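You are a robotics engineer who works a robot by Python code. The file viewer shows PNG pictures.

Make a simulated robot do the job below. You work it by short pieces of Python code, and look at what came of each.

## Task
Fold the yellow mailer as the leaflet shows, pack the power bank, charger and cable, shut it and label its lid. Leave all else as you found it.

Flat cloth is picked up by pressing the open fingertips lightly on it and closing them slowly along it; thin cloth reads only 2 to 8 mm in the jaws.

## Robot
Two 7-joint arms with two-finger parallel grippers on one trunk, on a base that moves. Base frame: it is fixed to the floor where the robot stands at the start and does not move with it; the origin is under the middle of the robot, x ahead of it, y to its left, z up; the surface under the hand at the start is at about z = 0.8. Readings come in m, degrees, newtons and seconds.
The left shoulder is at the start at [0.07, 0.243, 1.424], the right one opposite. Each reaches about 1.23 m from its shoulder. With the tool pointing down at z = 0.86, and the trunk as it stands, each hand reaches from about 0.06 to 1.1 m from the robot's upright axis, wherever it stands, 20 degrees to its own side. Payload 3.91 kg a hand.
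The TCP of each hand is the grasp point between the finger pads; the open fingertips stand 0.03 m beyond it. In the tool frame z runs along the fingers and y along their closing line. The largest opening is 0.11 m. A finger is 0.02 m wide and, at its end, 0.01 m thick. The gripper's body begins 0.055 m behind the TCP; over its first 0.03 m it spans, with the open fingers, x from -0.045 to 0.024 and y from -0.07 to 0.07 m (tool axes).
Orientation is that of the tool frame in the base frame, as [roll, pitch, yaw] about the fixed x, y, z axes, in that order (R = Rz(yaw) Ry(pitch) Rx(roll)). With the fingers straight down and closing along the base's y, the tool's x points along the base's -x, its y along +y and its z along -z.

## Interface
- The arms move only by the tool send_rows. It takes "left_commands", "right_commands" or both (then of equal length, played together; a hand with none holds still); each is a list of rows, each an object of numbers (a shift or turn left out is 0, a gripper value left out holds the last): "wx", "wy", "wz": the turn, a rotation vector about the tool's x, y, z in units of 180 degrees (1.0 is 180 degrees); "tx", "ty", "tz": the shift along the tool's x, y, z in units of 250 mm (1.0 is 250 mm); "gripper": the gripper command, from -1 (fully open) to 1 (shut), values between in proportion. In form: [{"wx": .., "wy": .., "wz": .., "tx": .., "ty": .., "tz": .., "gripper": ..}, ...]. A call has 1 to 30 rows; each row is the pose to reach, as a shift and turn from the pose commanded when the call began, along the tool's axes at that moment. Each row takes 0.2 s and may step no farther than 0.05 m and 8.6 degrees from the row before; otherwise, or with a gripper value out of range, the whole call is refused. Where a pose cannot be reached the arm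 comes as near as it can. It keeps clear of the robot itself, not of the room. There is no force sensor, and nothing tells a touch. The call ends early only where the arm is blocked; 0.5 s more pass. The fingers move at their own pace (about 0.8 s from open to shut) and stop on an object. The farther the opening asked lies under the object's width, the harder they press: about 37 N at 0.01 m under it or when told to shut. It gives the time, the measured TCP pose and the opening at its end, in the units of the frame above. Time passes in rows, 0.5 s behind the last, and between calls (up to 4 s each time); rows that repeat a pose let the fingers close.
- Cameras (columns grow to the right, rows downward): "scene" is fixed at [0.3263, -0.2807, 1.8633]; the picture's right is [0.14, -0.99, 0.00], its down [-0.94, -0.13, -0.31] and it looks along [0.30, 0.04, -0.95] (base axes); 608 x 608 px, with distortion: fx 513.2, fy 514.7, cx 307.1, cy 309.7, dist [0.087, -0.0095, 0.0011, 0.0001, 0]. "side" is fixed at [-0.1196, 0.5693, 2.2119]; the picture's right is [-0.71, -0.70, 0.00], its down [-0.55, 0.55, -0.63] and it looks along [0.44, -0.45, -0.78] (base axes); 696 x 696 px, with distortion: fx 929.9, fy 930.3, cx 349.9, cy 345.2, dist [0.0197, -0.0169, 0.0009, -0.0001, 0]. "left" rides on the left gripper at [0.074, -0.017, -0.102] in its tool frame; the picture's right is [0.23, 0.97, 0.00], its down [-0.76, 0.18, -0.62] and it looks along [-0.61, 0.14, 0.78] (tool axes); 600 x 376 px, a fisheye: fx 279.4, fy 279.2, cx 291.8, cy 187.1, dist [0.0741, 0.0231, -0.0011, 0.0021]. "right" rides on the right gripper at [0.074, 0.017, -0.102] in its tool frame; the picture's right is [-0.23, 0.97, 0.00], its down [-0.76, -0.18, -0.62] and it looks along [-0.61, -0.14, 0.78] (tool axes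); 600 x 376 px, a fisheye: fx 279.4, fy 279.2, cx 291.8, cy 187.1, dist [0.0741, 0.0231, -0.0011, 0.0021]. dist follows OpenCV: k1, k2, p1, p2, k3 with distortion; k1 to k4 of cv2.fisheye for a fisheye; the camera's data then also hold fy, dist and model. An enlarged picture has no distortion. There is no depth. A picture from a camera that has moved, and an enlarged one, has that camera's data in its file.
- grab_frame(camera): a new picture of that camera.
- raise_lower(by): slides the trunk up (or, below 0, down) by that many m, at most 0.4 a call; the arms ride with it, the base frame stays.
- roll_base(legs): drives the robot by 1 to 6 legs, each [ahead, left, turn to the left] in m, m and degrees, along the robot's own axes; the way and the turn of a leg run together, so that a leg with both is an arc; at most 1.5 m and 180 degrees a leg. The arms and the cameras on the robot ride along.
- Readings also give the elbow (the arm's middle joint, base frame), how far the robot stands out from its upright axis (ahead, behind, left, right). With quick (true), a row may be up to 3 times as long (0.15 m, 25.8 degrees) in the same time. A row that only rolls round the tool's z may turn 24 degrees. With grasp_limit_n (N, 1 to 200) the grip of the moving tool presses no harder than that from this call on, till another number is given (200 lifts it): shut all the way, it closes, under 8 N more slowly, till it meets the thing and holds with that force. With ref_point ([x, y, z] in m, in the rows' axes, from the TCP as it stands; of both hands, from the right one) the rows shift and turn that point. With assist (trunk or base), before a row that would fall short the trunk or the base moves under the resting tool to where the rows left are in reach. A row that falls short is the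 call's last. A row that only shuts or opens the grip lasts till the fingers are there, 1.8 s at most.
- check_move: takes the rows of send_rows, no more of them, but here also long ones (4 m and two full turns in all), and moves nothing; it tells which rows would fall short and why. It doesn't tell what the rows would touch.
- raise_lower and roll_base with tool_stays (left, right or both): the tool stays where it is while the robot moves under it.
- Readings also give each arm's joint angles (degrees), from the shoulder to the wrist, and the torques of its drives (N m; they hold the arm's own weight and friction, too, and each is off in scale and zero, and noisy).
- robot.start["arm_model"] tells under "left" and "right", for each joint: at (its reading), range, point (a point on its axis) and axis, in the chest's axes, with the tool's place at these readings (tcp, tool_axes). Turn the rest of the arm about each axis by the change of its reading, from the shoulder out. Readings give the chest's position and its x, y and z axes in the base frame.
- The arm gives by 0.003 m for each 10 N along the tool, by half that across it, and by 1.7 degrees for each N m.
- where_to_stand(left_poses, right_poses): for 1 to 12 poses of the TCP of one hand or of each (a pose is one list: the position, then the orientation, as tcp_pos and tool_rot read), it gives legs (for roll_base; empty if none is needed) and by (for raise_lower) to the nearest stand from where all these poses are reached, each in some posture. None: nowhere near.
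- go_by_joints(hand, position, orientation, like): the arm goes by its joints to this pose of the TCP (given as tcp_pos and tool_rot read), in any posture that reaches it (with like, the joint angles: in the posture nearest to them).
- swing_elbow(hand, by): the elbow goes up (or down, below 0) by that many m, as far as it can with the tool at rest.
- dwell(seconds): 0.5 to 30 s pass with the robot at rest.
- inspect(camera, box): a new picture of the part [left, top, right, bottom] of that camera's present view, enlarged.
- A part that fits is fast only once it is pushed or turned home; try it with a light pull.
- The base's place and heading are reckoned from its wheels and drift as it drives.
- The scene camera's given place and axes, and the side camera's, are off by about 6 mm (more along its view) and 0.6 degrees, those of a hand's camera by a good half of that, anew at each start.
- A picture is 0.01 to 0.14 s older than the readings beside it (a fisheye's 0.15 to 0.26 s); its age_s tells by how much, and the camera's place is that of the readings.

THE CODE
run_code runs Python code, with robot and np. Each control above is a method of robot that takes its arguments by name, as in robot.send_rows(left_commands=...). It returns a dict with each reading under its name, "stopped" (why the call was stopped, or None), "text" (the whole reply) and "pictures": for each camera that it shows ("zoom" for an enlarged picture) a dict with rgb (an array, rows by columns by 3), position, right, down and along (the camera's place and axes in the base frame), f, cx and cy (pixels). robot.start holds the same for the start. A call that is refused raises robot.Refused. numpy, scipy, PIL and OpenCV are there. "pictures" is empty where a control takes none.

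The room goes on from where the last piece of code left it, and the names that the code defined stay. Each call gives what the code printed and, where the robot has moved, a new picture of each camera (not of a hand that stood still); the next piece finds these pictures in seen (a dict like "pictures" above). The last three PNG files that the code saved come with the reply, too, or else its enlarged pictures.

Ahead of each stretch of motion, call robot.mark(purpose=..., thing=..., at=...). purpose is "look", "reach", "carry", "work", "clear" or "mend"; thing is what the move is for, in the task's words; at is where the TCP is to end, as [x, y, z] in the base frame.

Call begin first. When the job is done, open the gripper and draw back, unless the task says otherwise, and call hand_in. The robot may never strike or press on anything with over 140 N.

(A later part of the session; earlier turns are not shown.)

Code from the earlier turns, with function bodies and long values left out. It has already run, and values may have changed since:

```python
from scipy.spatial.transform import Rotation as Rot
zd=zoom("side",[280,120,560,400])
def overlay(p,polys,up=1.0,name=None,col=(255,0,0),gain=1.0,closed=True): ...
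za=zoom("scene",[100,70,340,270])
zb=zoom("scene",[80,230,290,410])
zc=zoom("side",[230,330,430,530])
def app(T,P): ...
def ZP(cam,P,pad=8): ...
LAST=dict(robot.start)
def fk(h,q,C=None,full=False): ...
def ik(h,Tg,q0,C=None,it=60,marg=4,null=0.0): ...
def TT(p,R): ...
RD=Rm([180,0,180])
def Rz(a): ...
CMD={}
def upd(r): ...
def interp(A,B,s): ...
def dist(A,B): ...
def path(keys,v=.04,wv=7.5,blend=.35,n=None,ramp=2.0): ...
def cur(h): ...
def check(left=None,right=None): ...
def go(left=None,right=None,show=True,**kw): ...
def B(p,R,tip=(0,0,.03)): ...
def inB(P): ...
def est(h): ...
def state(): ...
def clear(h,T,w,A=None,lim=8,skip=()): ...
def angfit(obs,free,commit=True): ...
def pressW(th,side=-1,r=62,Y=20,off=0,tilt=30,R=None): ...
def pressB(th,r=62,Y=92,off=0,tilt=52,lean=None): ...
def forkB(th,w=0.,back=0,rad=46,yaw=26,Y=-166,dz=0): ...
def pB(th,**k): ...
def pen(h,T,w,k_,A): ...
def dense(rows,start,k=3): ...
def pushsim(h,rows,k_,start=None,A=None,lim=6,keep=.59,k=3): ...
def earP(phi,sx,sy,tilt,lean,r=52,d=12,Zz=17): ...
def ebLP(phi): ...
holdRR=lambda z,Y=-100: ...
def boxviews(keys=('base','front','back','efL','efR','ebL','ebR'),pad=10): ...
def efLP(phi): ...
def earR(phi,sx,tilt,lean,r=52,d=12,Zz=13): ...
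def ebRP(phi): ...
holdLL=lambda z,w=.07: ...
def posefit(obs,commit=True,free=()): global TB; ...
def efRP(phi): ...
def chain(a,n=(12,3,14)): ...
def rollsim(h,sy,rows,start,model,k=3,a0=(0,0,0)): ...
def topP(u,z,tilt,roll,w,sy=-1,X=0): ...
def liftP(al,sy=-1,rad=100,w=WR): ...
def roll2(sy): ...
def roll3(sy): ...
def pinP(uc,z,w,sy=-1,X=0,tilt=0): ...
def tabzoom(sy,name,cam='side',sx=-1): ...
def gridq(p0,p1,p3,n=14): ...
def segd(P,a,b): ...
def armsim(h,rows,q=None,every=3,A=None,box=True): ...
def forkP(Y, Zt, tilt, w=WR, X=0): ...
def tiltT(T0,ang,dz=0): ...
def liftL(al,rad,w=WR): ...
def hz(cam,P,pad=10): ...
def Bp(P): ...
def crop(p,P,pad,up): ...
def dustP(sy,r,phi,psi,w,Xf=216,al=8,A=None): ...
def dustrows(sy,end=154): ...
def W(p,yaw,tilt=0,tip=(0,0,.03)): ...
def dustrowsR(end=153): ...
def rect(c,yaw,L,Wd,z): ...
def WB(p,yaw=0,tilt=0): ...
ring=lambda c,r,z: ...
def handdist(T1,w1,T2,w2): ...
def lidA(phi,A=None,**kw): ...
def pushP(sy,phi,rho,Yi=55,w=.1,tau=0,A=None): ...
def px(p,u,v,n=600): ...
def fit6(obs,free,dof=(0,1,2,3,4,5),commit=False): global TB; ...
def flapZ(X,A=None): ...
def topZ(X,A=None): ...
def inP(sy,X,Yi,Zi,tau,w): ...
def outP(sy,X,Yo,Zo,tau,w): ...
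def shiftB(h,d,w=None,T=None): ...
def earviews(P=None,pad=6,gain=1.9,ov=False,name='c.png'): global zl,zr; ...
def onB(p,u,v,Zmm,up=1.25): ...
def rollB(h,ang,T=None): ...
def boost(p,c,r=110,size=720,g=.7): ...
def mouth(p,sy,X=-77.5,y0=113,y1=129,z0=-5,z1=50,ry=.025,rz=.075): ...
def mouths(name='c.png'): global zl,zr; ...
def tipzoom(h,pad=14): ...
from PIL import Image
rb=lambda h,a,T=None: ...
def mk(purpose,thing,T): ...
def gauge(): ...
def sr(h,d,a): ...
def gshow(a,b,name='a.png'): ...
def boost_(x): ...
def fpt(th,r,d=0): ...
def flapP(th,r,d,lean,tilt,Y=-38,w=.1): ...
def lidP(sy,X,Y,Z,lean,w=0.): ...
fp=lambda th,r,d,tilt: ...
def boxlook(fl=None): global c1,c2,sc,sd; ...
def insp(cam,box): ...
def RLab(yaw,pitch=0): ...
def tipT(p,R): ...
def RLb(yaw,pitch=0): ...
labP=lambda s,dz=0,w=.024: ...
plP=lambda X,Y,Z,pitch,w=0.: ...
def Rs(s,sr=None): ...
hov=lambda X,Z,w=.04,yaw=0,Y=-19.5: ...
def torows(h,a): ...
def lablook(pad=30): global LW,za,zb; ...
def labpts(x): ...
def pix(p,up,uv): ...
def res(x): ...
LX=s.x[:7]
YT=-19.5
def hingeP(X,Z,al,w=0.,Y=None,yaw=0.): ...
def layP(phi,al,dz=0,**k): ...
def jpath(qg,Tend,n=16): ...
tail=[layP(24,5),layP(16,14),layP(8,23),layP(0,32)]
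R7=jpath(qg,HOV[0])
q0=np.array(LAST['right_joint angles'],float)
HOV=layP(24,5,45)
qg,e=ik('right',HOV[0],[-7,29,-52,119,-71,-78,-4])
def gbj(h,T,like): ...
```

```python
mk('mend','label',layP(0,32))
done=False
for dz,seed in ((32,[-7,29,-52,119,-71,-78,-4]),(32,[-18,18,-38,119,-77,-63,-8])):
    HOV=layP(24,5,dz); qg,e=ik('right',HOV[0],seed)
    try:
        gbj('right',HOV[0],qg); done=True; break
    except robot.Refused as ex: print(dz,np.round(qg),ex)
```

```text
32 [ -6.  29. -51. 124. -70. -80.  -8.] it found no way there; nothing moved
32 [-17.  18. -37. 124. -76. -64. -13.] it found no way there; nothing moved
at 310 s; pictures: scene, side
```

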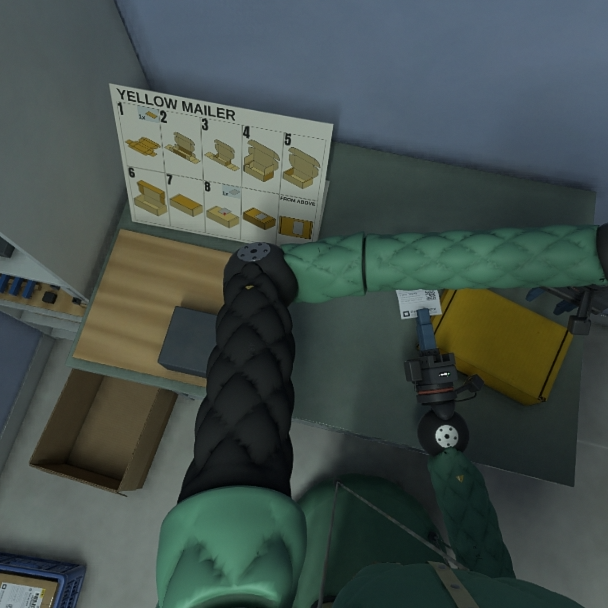

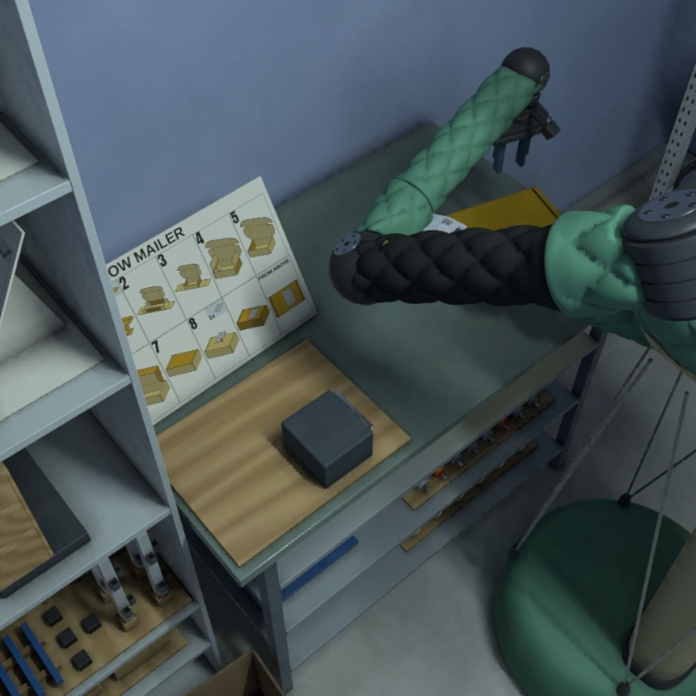

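```python
for X,Y,Z_,yaw in ((-25,70,160,6),(-40,120,175,12),(-50,150,185,25)):
    Tm=hingeP(X,Z_,0,Y=Y,yaw=yaw)[0]; qg,e=ik('right',Tm,[-5,24,-50,122,-80,-70,0])
    ok=True
    for s_ in np.linspace(0,1,9):
        T,pts,_=fk('right',q0+(qg-q0)*s_,None,True); Q=inB(app(T,labpts(LX)))
        if Q[:,2].min()<110 or clear('right',T,0.,lim=20) or handdist(CMD['left'],.04,T,0.)[0]<60: ok=False
    print((X,Y,Z_,yaw),np.round(qg),e,ok,np.round(pts[3],2))
    if not ok: continue
    try:
        mk('mend','label',Tm); gbj('right',Tm,qg); break
    except robot.Refused as ex: print(ex)
```

```text
(-25, 70, 160, 6) [ -5.  21. -52. 120. -78. -72. -11.] 9.710998270757075e-06 True [ 0.1  -0.9   0.91]
it found no way there; nothing moved
(-40, 120, 175, 12) [ -3.  19. -54. 120. -76. -68. -14.] 6.098847598468344e-05 True [ 0.12 -0.88  0.9 ]
it found no way there; nothing moved
(-50, 150, 185, 25) [ -0.  24. -57. 123. -70. -59. -14.] 4.7162978381561385e-07 True [ 0.14 -0.92  0.92]
it found no way there; nothing moved
at 310 s; pictures: scene, side
```

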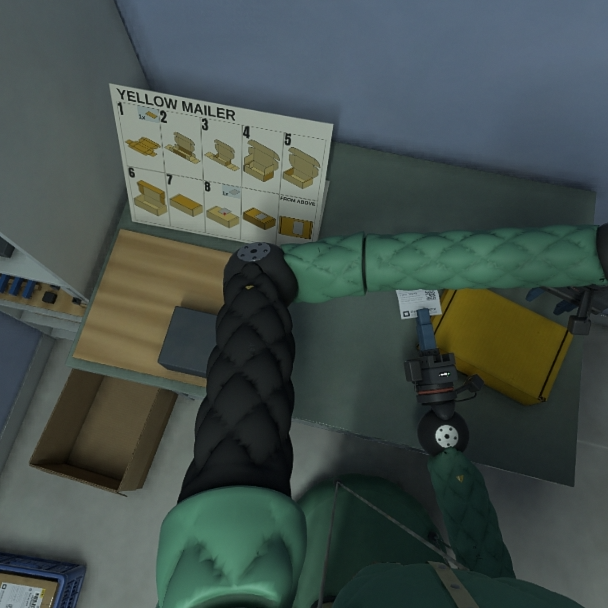

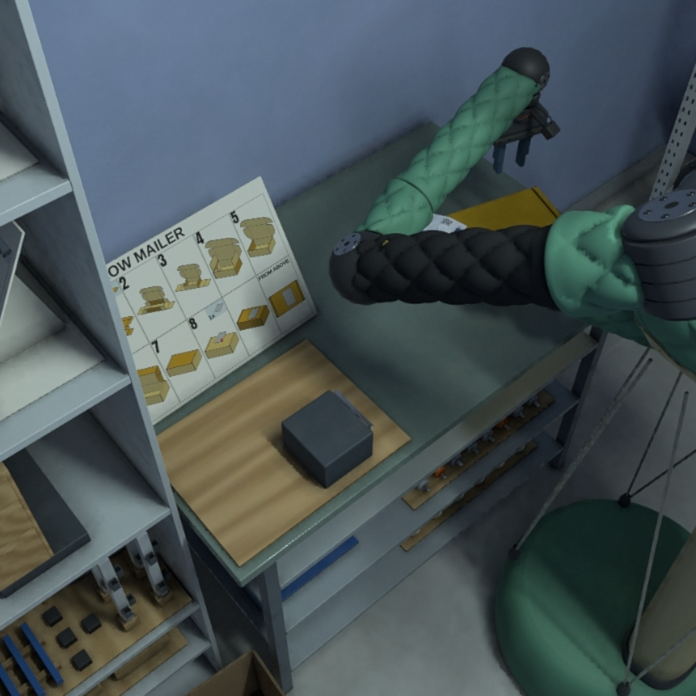

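```python
T0_=fk('right',q0,None,True)[0]
q=q0.copy()
for k in range(12):
    _,pts,axs=fk('right',q,None,True); print(np.round(q).astype(int).tolist(),np.round(pts[3],3))
    for _ in range(4):
        T,pts,axs=fk('right',q,None,True); J=np.concatenate([np.cross(axs,T[:3,3]-pts),.3*axs],1).T
        nv=np.linalg.svd(J)[2][-1]; nv*=np.sign(nv[0]); q,e=ik('right',T0_,q+nv*3.0)
HOV=layP(24,5,20)
for nm,keys,wv in (('direct',[cur('right'),HOV],5),('via',[cur('right'),hingeP(-30,150,0,Y=20,yaw=25),HOV],5)):
    R=path(keys,v=.03,wv=wv); print(nm,len(R)); check(right=R+tail)
```

```text
[-23, 0, -27, 119, -109, -7, 12] [-0.053 -0.711  0.913]
[-21, 3, -29, 119, -101, -11, 6] [-0.039 -0.739  0.908]
[-18, 8, -33, 119, -95, -17, 3] [-0.012 -0.783  0.903]
[-14, 13, -39, 119, -90, -24, 2] [ 0.024 -0.831  0.902]
[-10, 18, -44, 119, -87, -31, 2] [ 0.065 -0.875  0.906]
[-4, 23, -51, 119, -84, -39, 3] [ 0.11  -0.912  0.915]
[1, 26, -57, 119, -82, -45, 4] [ 0.157 -0.943  0.928]
[7, 29, -64, 119, -79, -52, 6] [ 0.204 -0.967  0.944]
[14, 32, -71, 119, -77, -58, 8] [ 0.25  -0.985  0.963]
[20, 33, -79, 119, -75, -64, 9] [ 0.296 -0.996  0.985]
[27, 34, -86, 119, -72, -70, 11] [ 0.34  -1.001  1.008]
[34, 34, -94, 119, -70, -75, 13] [ 0.384 -1.001  1.033]
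direct 11
check: every row is in reach
via 12
check: every row is in reach
at 310 s; pictures: scene, side
```

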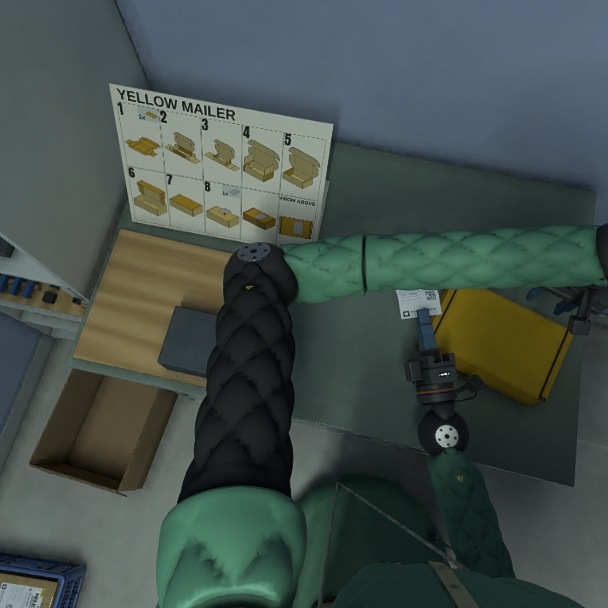

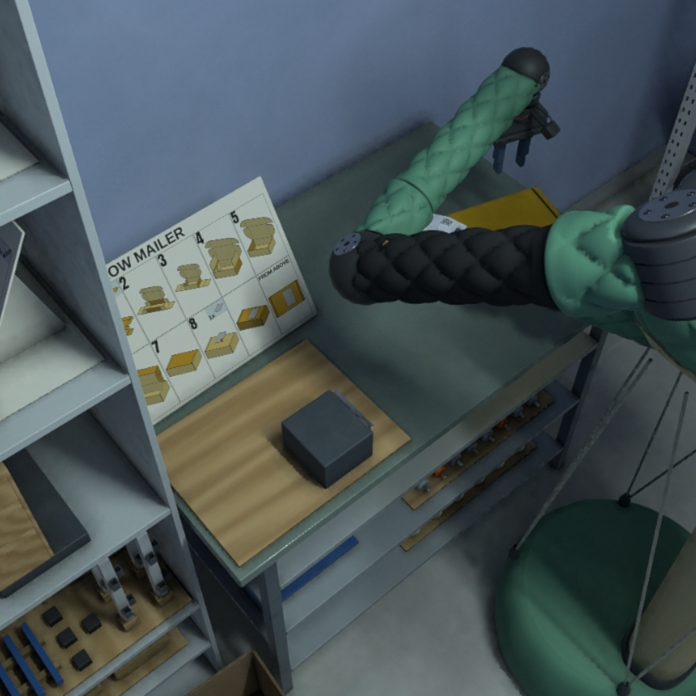

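```python
mk('mend','label',CMD['right'])
try:
    r=robot.swing_elbow(hand='right',by=0.04); upd(r); print(r['stopped'],r['text']); state()
except robot.Refused as ex: print(ex)
```

```text
None clock: 312.2
left_tcp_pos: [0.6557, -0.6645, 1.0218]
left_tool_rot: [-179.8, 0.2, 158.3]
left_gripper_width: 0.0402
left_joint angles: [55.6, 12.0, -76.6, 105.0, 57.7, -102.2, 63.7]
left_joint torques: [39.56, -8.74, 16.08, 13.19, -0.17, -0.32, 0.03]
left_elbow: [0.5755, -0.1741, 1.1279]
right_tcp_pos: [0.5896, -0.4619, 0.9797]
right_tool_rot: [-80.6, 4.9, -73.5]
right_gripper_width: 0.0003
right_joint angles: [10.9, 30.7, -68.6, 119.3, -78.0, -55.8, 6.7]
right_joint torques: [9.56, 4.01, -0.48, 18.47, -0.87, 0.78, 0.08]
right_elbow: [0.2314, -0.9823, 0.9543]
trunk travel left (down, up): [-0.87, 0.07]
robot x, y, heading: [0.0568, -0.4904, -0.2]
stands out: [0.649, 0.27, 0.391, 0.579]
chest position: [0.0692, -0.4955, 1.424]
chest axes: [[1.0, -0.0018, -0.0072], [0.0018, 1.0, 0.0015], [0.0072, -0.0015, 1.0]]
left tipsB [[43.1, -41.0, 190.5], [43.2, -0.8, 190.3]] w 0.0402 dev [-1.9 -1.3  0.4] deg [-0.2 -0.1 -0.2] q [56, 12, -77, 105, 58, -102, 64] elb [ 0.58 -0.17  1.13]
right tipsB [[-68.8, 162.3, 181.4], [-68.8, 162.4, 181.1]] w 0.0003 dev [0.3 0.4 0.5] deg [ 0.1 -0.  -0.1] q [11, 31, -69, 119, -78, -56, 7] elb [ 0.23 -0.98  0.95]
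at 312 s; pictures: scene, side
```

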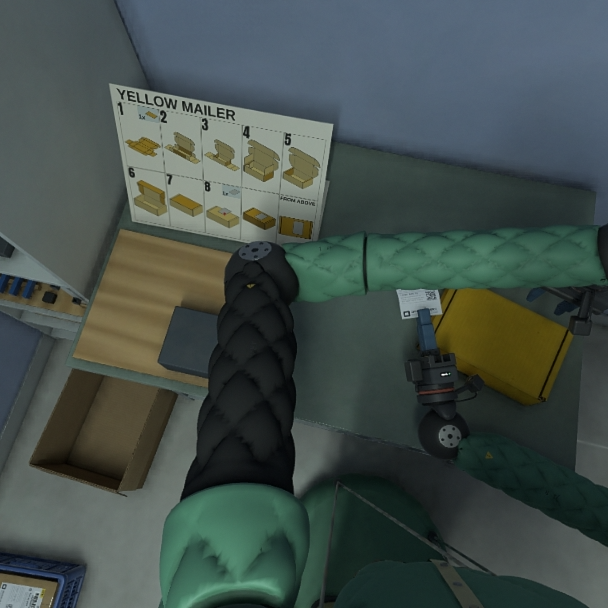

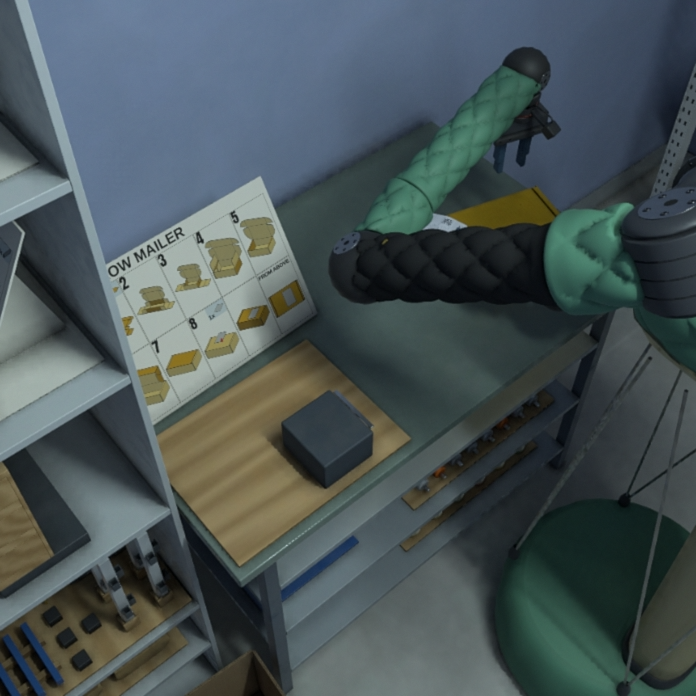

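```python
HOV=layP(24,5,22)
R8=path([cur('right'),hingeP(-16,146,2,Y=30,yaw=10),HOV],v=.032,wv=6.5); print(len(R8))
armsim('right',R8+tail,every=4)
print([ (int(inB(app(T,labpts(LX)))[:,2].min()),handdist(CMD['left'],.04,T,w)[0]) for T,w in R8])
t=check(right=R8+tail)
def lidlook():
    global LW,za,zb,zc,zd
    M=est('right'); LW=app(M,labpts(LX)); pol=[LW[[0,1,3,2]],LW[[2,3,5,4]]]
    lidp=Bp([[78.5,110.5,77.6],[78.5,-110.5,77.6],[-80,-110.5,77.6],[-80,110.5,77.6]]); tg=Bp([[57,YT+38,77.6],[57,YT-38,77.6],[-57,YT-38,77.6],[-57,YT+38,77.6]])
    za=hz('left',Bp([[80,128,78],[80,-128,78],[0,128,78],[0,-128,78]]),6); Image.fromarray(overlay(za,pol+[lidp,tg],2,gain=1.8)).save('a.png')
    zb=hz('right',np.vstack([LW,tg]),14); Image.fromarray(overlay(zb,pol+[lidp,tg],1.8,gain=2.2)).save('b.png')
    zc=ZP('scene',lidp,14); Image.fromarray(overlay(zc,pol+[lidp,tg],2,gain=1.6)).save('c.png')
if 'every' in t:
    mk('carry','label',layP(0,32))
    go(right=R8)
    lidlook()
```

```text
9
0 [11, 31, -68, 119, -77, -56, 7] e0.000 elb [ 0.23 -0.98  0.96] minz 108 {}
4 [3, 32, -62, 122, -71, -72, -3] e0.000 elb [ 0.17 -0.99  0.95] minz 104 {}
8 [-2, 32, -56, 123, -69, -84, -5] e0.000 elb [ 0.13 -0.99  0.95] minz 92 {}
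12 [-3, 30, -49, 128, -39, -87, -16] e0.000 elb [ 0.13 -0.98  0.94] minz 66 {}
[(165, 154), (158, 148), (148, 126), (138, 106), (129, 91), (120, 82), (110, 83), (102, 85), (100, 86)]
check: every row is in reach
left tipsB [[43.5, -40.9, 190.2], [43.6, -0.7, 190.0]] w 0.0402 dev [-1.5 -1.2  0.1] deg [-0.2 -0.1 -0.2] q [56, 12, -77, 105, 58, -102, 64] elb [ 0.58 -0.17  1.13]
right tipsB [[-38.0, -21.7, 134.7], [-38.0, -21.7, 134.4]] w 0.0003 dev [-0.6 -0.8  0.7] deg [-0.3  0.1 -0. ] q [-3, 31, -56, 124, -70, -84, -7] elb [ 0.13 -0.99  0.94]
at 315 s; pictures: scene, right, side, a.png, b.png, c.png
```

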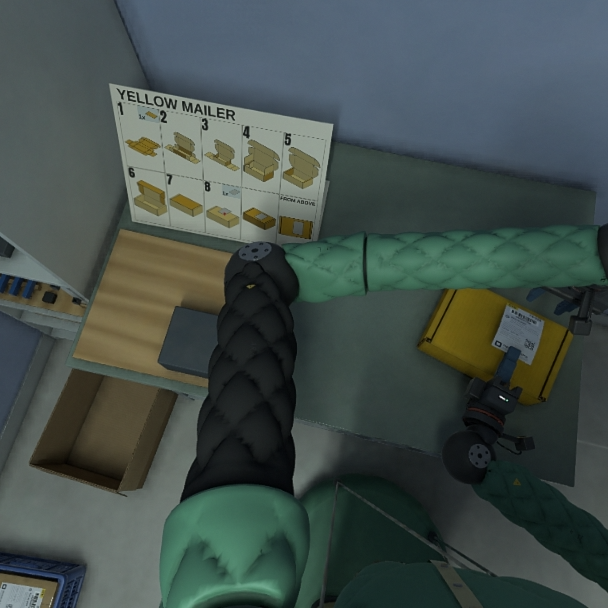

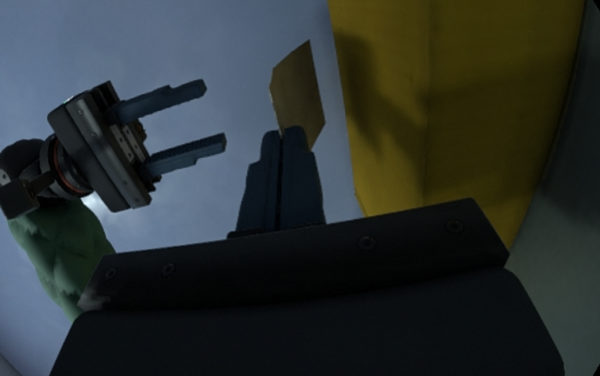

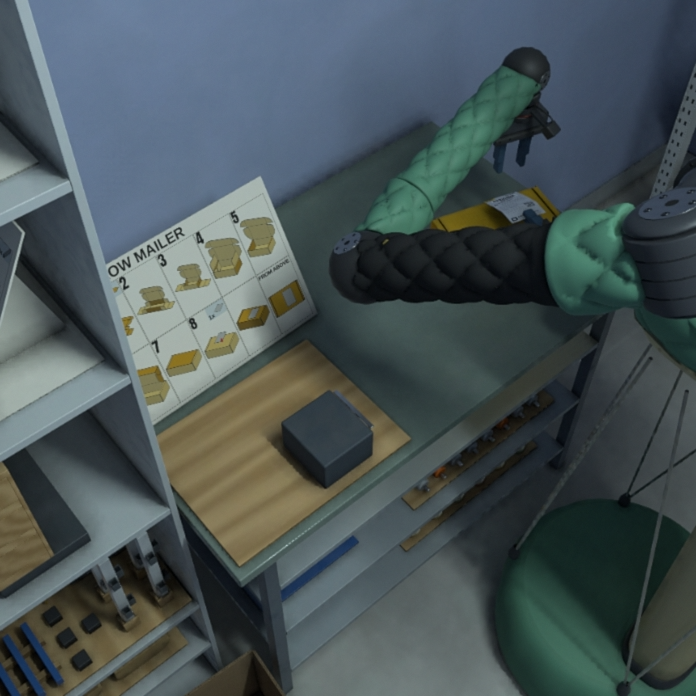

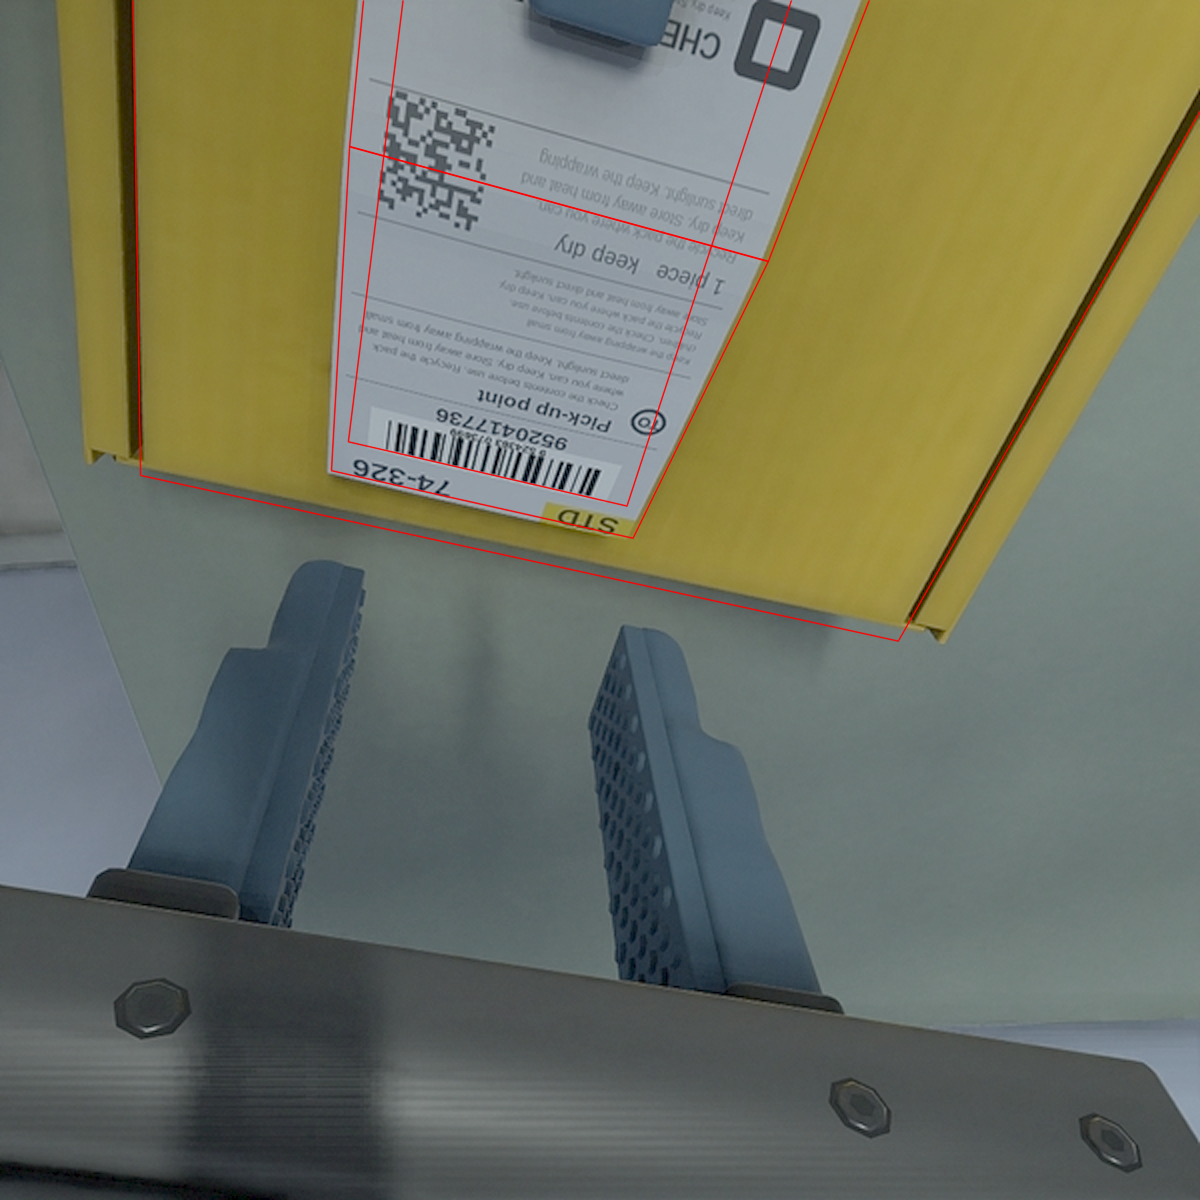

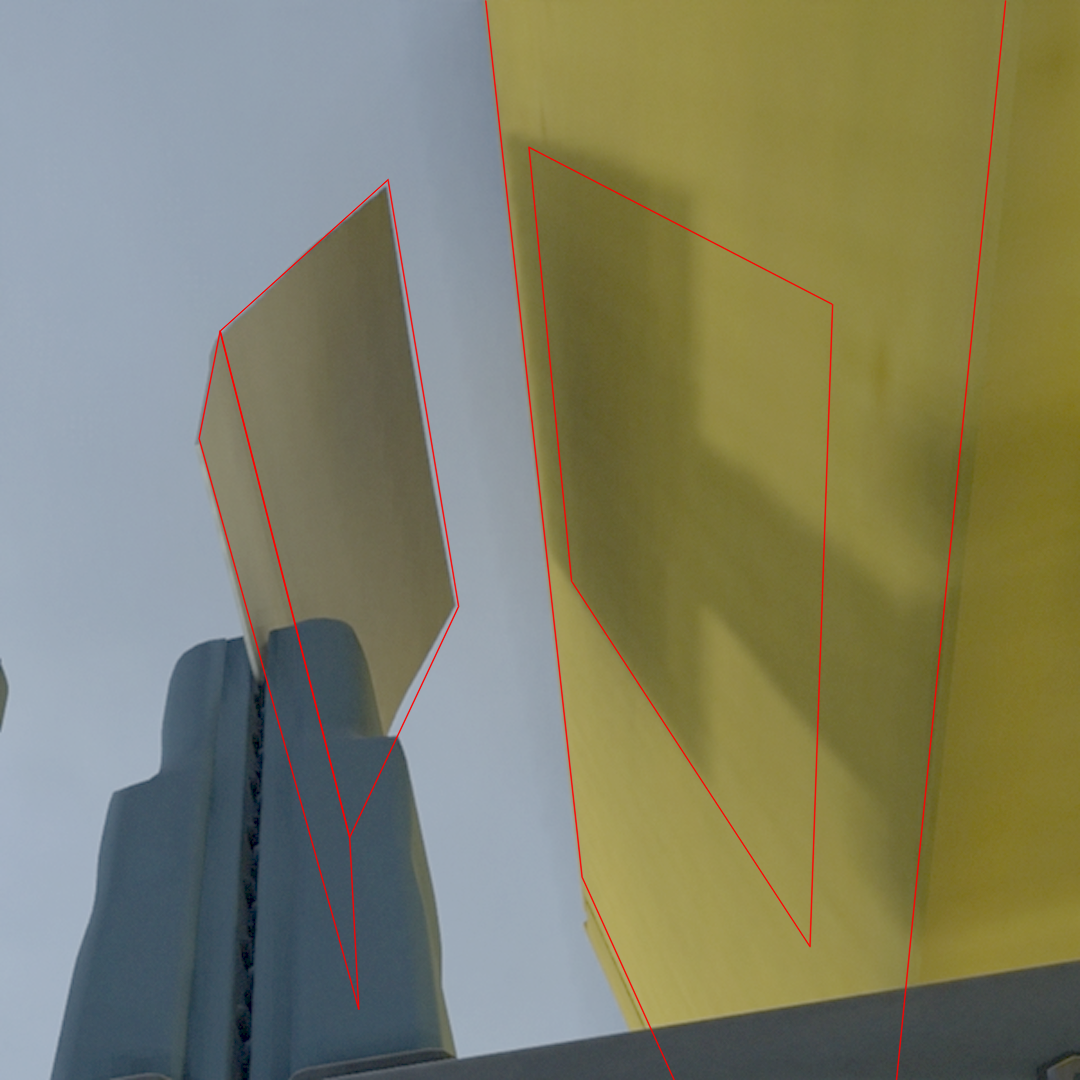

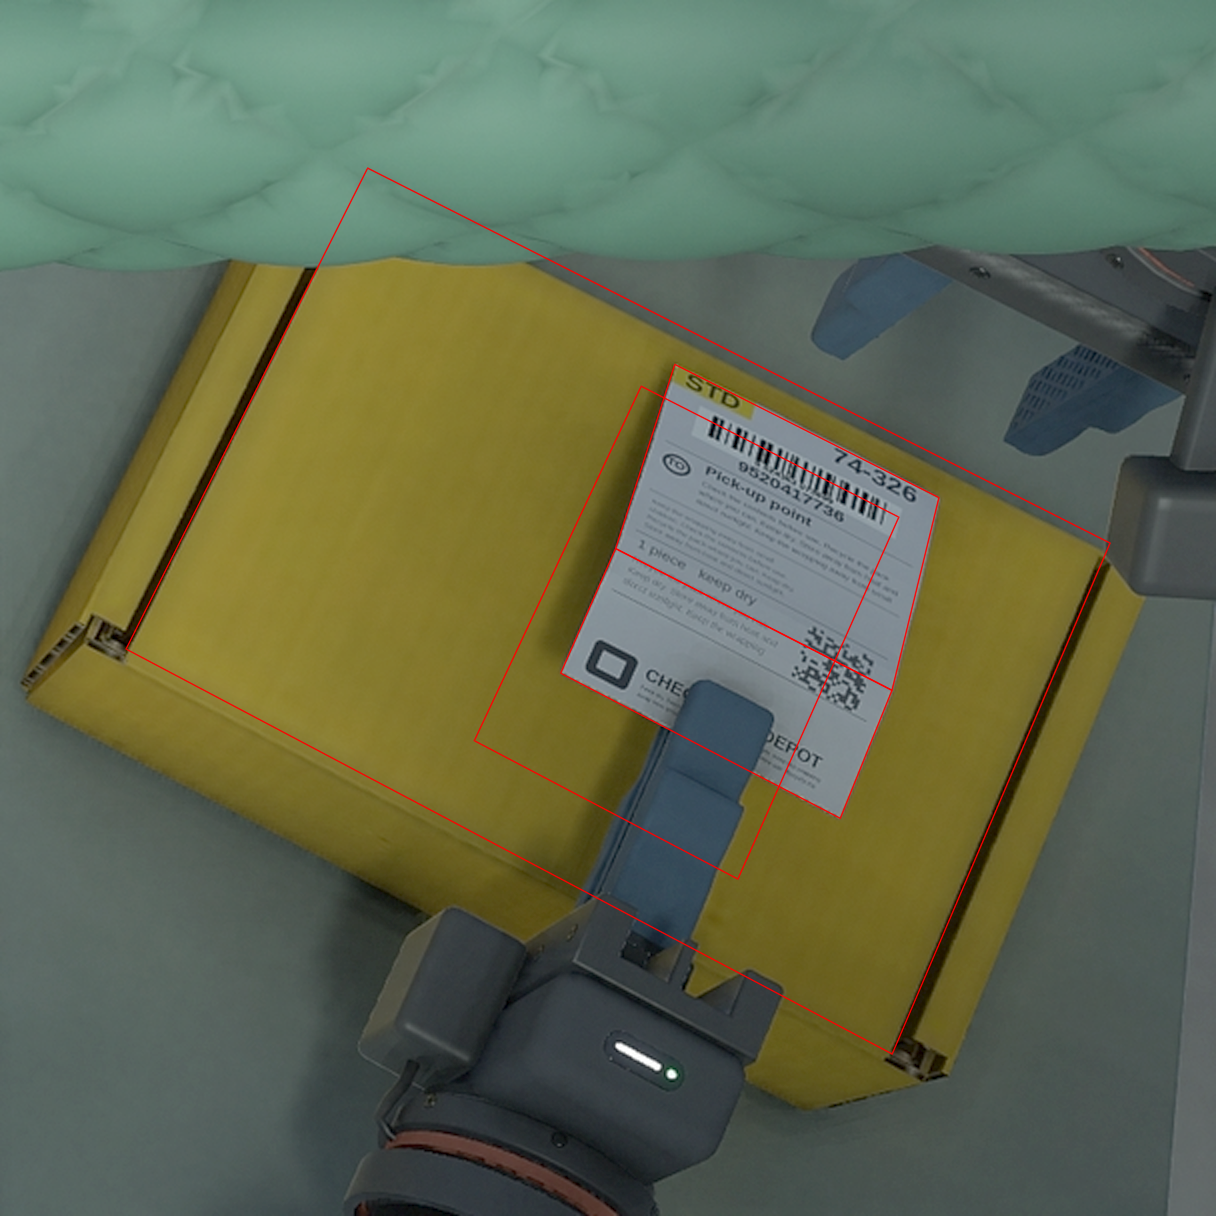

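```python
XF=55.6; YT=-18.8
R9=path([cur('right'),layP(24,5,0),layP(18,11,-.3),layP(12,18,-.5),layP(6,25,-.6),layP(0,32,-.6)],v=.014,wv=5,blend=.3); print(len(R9))
hov=lambda X,Z,w=.04,yaw=0,Y=-19.:(B([X,Y,Z],Rz(yaw)@RD),w)
L9=path([cur('left'),hov(32,96)],n=len(R9))
print([(handdist(*a,*b)[0],int(inB(app(a[0],[[0,0,.03]]))[0,2])) for a,b in zip(L9,R9)], clear('right',*R9[-1]))
t=check(left=L9,right=R9)
def lidlook():
    global LW,za,zb,zc,zd
    tg=Bp([[55,-19.5+38,77.6],[55,-19.5-38,77.6],[-59,-19.5-38,77.6],[-59,-19.5+38,77.6]])
    za=hz('left',tg,10); Image.fromarray(overlay(za,[tg],1.7,gain=1.8)).save('a.png')
    zb=hz('right',tg,24); Image.fromarray(overlay(zb,[tg],1.8,gain=2.2)).save('b.png')
    zc=ZP('scene',tg,24); Image.fromarray(overlay(zc,[tg],1.7,gain=1.6)).save('c.png')
if 'every' in t:
    mk('carry','label',R9[-1])
    go(left=L9,right=R9)
    lidlook()
```

```text
9
[(85, 186), (85, 176), (83, 163), (77, 149), (71, 136), (66, 122), (62, 109), (52, 99), (48, 95)] ['lid/tip+1 6.3']
check: every row is in reach
left tipsB [[30.9, -40.6, 96.6], [31.1, -0.4, 96.4]] w 0.0402 dev [-1.1 -1.4  0.5] deg [-0.2 -0.1 -0.2] q [51, 13, -81, 102, 52, -96, 62] elb [ 0.55 -0.17  1.09]
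right tipsB [[-40.9, -21.3, 93.3], [-41.0, -21.3, 93.1]] w 0.0003 dev [-0.1 -1.   0.9] deg [-0.2 -0.2 -0.1] q [-3, 29, -50, 128, -41, -88, -16] elb [ 0.13 -0.98  0.94]
at 318 s; pictures: scene, right, left, side, a.png, b.png, c.png
```

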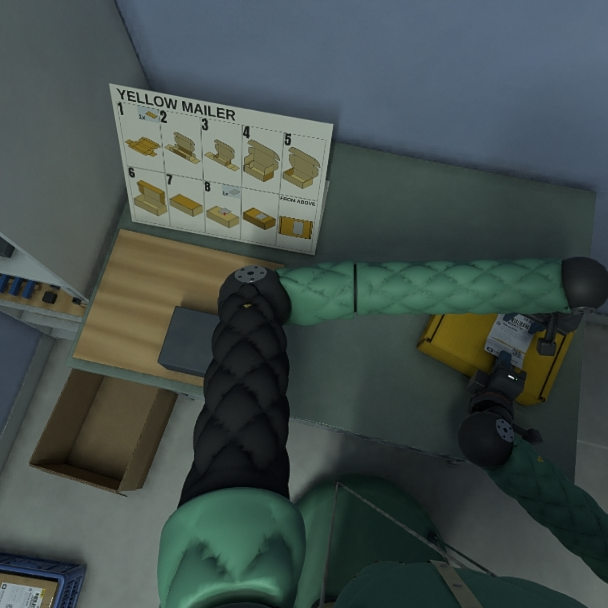

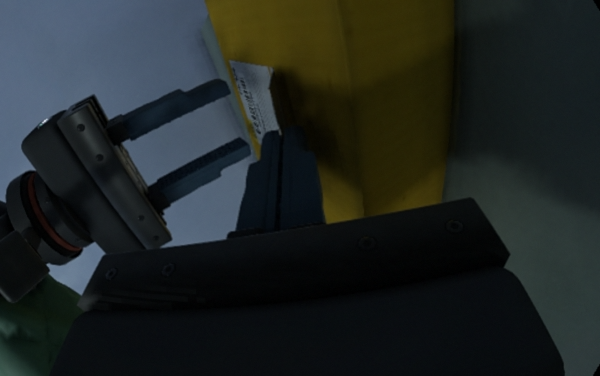

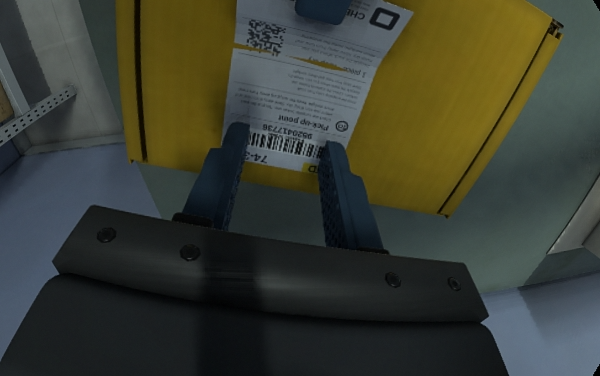

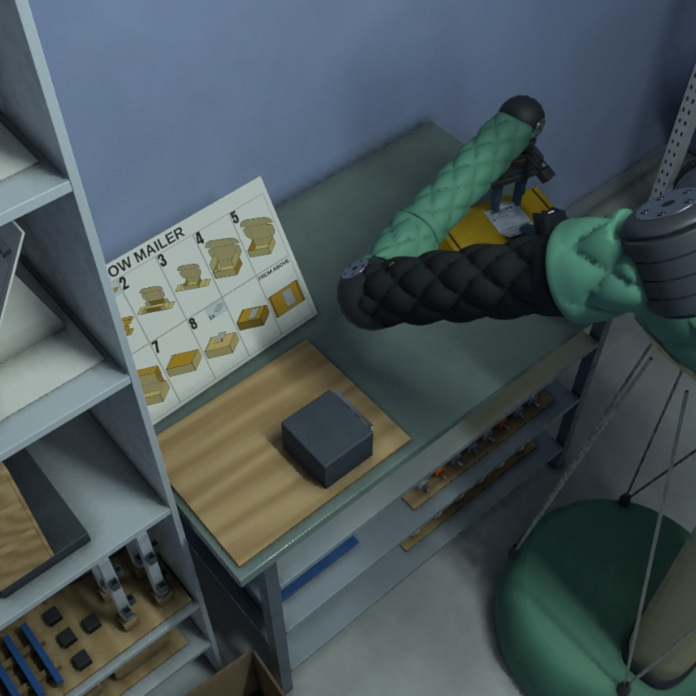

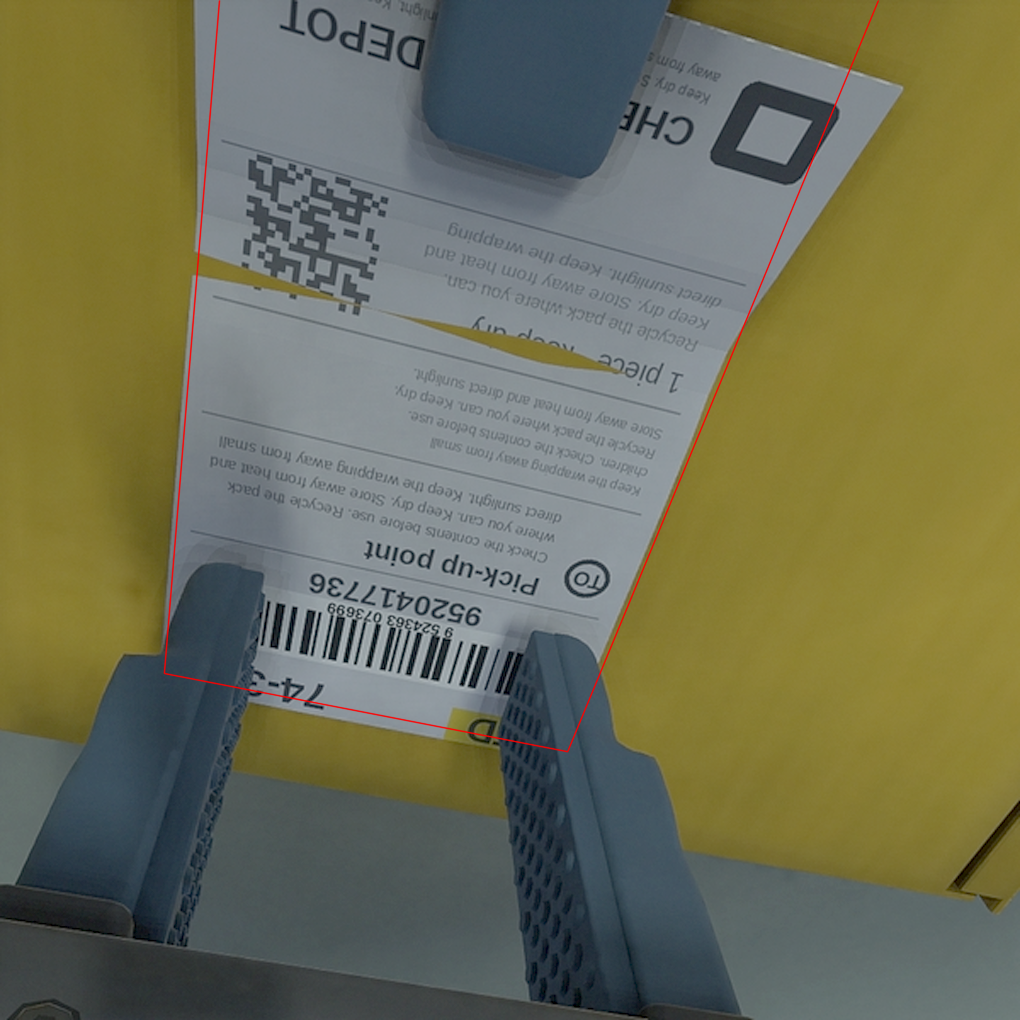

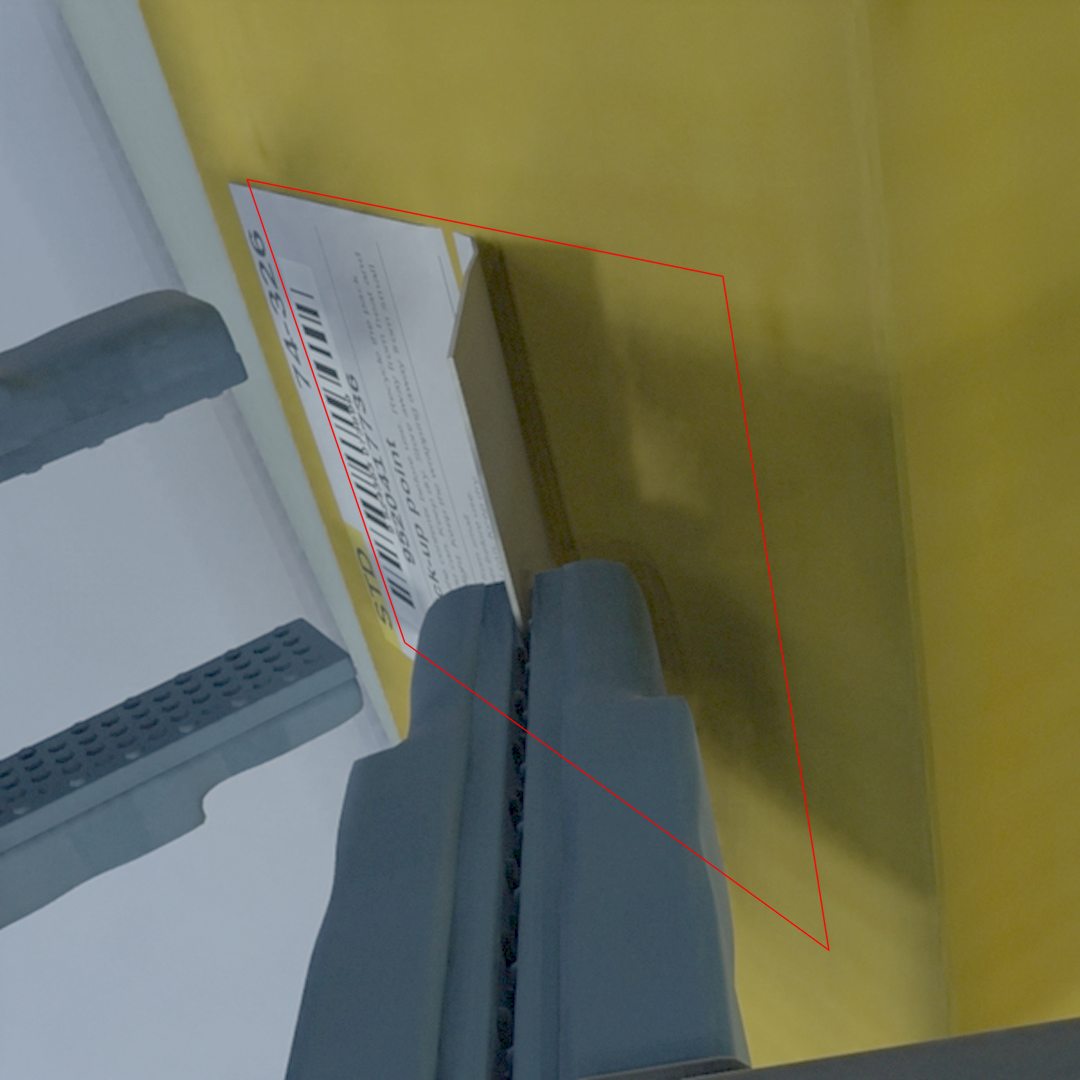

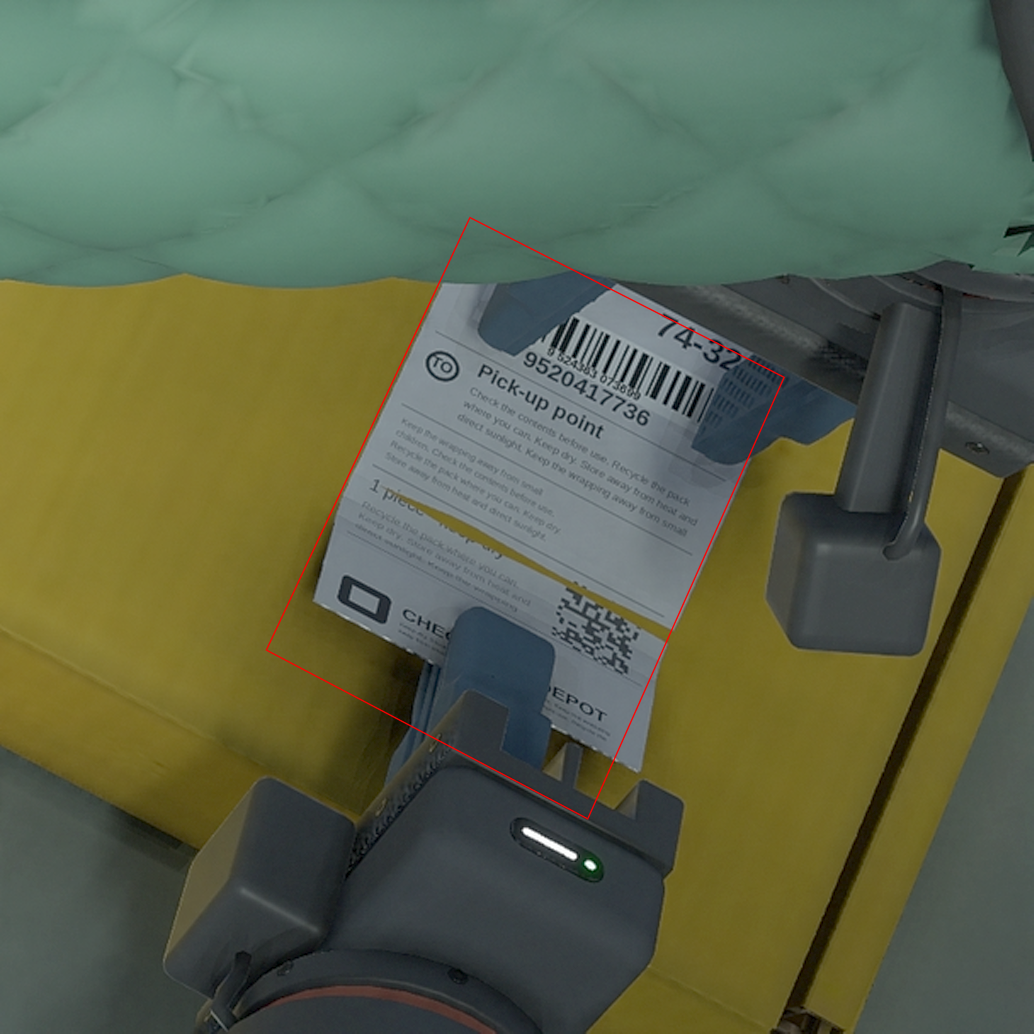

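```python
L10=[hov(32,z) for z in (90,83,78.5,75.5,73.8,73.8)]
mk('work','label',L10[-1])
go(left=L10)
def toolshift(h,d,w): return (CMD[h]@TT(np.array(d,float)/1000,np.eye(3)),w)
R10=[toolshift('right',[0,-1,0],.008),toolshift('right',[0,-2,-1],.008)]+path([toolshift('right',[0,-2,-1],.008),toolshift('right',[0,-3,-30],.012),toolshift('right',[0,-5,-110],.03)],v=.025)
print(len(R10)); t=check(right=R10); armsim('right',R10,every=4)
if 'every' in t:
    mk('clear','label',R10[-1])
    go(right=R10)
    lidlook()
```

```text
left tipsB [[30.5, -39.1, 79.5], [30.6, 0.9, 79.4]] w 0.04 dev [-1.5 -0.   5.6] deg [-0.1 -0.1 -0.2] q [50, 13, -82, 100, 51, -94, 61] elb [ 0.54 -0.17  1.09]
right tipsB [[-40.0, -21.6, 91.8], [-40.1, -21.6, 91.5]] w 0.0003 dev [ 0.8 -1.2 -0.6] deg [-0.3  0.  -0.1] q [-3, 29, -50, 128, -40, -88, -16] elb [ 0.13 -0.98  0.94]
9
check: every row is in reach
0 [-3, 30, -49, 128, -39, -88, -16] e0.000 elb [ 0.13 -0.98  0.94] minz 84 {}
4 [-4, 29, -51, 132, -42, -91, -18] e0.000 elb [ 0.11 -0.97  0.94] minz 106 {}
8 [-6, 27, -55, 137, -48, -96, -21] e0.000 elb [ 0.09 -0.95  0.93] minz 136 {}
left tipsB [[30.5, -39.2, 79.4], [30.6, 0.8, 79.4]] w 0.04 dev [-1.5 -0.1  5.6] deg [-0.1 -0.1 -0.2] q [50, 13, -82, 100, 51, -94, 61] elb [ 0.54 -0.17  1.09]
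right tipsB [[-122.8, -20.9, 169.3], [-139.0, -20.9, 143.6]] w 0.0304 dev [ 0.7 -1.4  1.9] deg [-0.   0.3  0.1] q [-7, 27, -56, 138, -48, -97, -21] elb [ 0.09 -0.96  0.93]
at 323 s; pictures: scene, right, left, side, a.png, b.png, c.png
```

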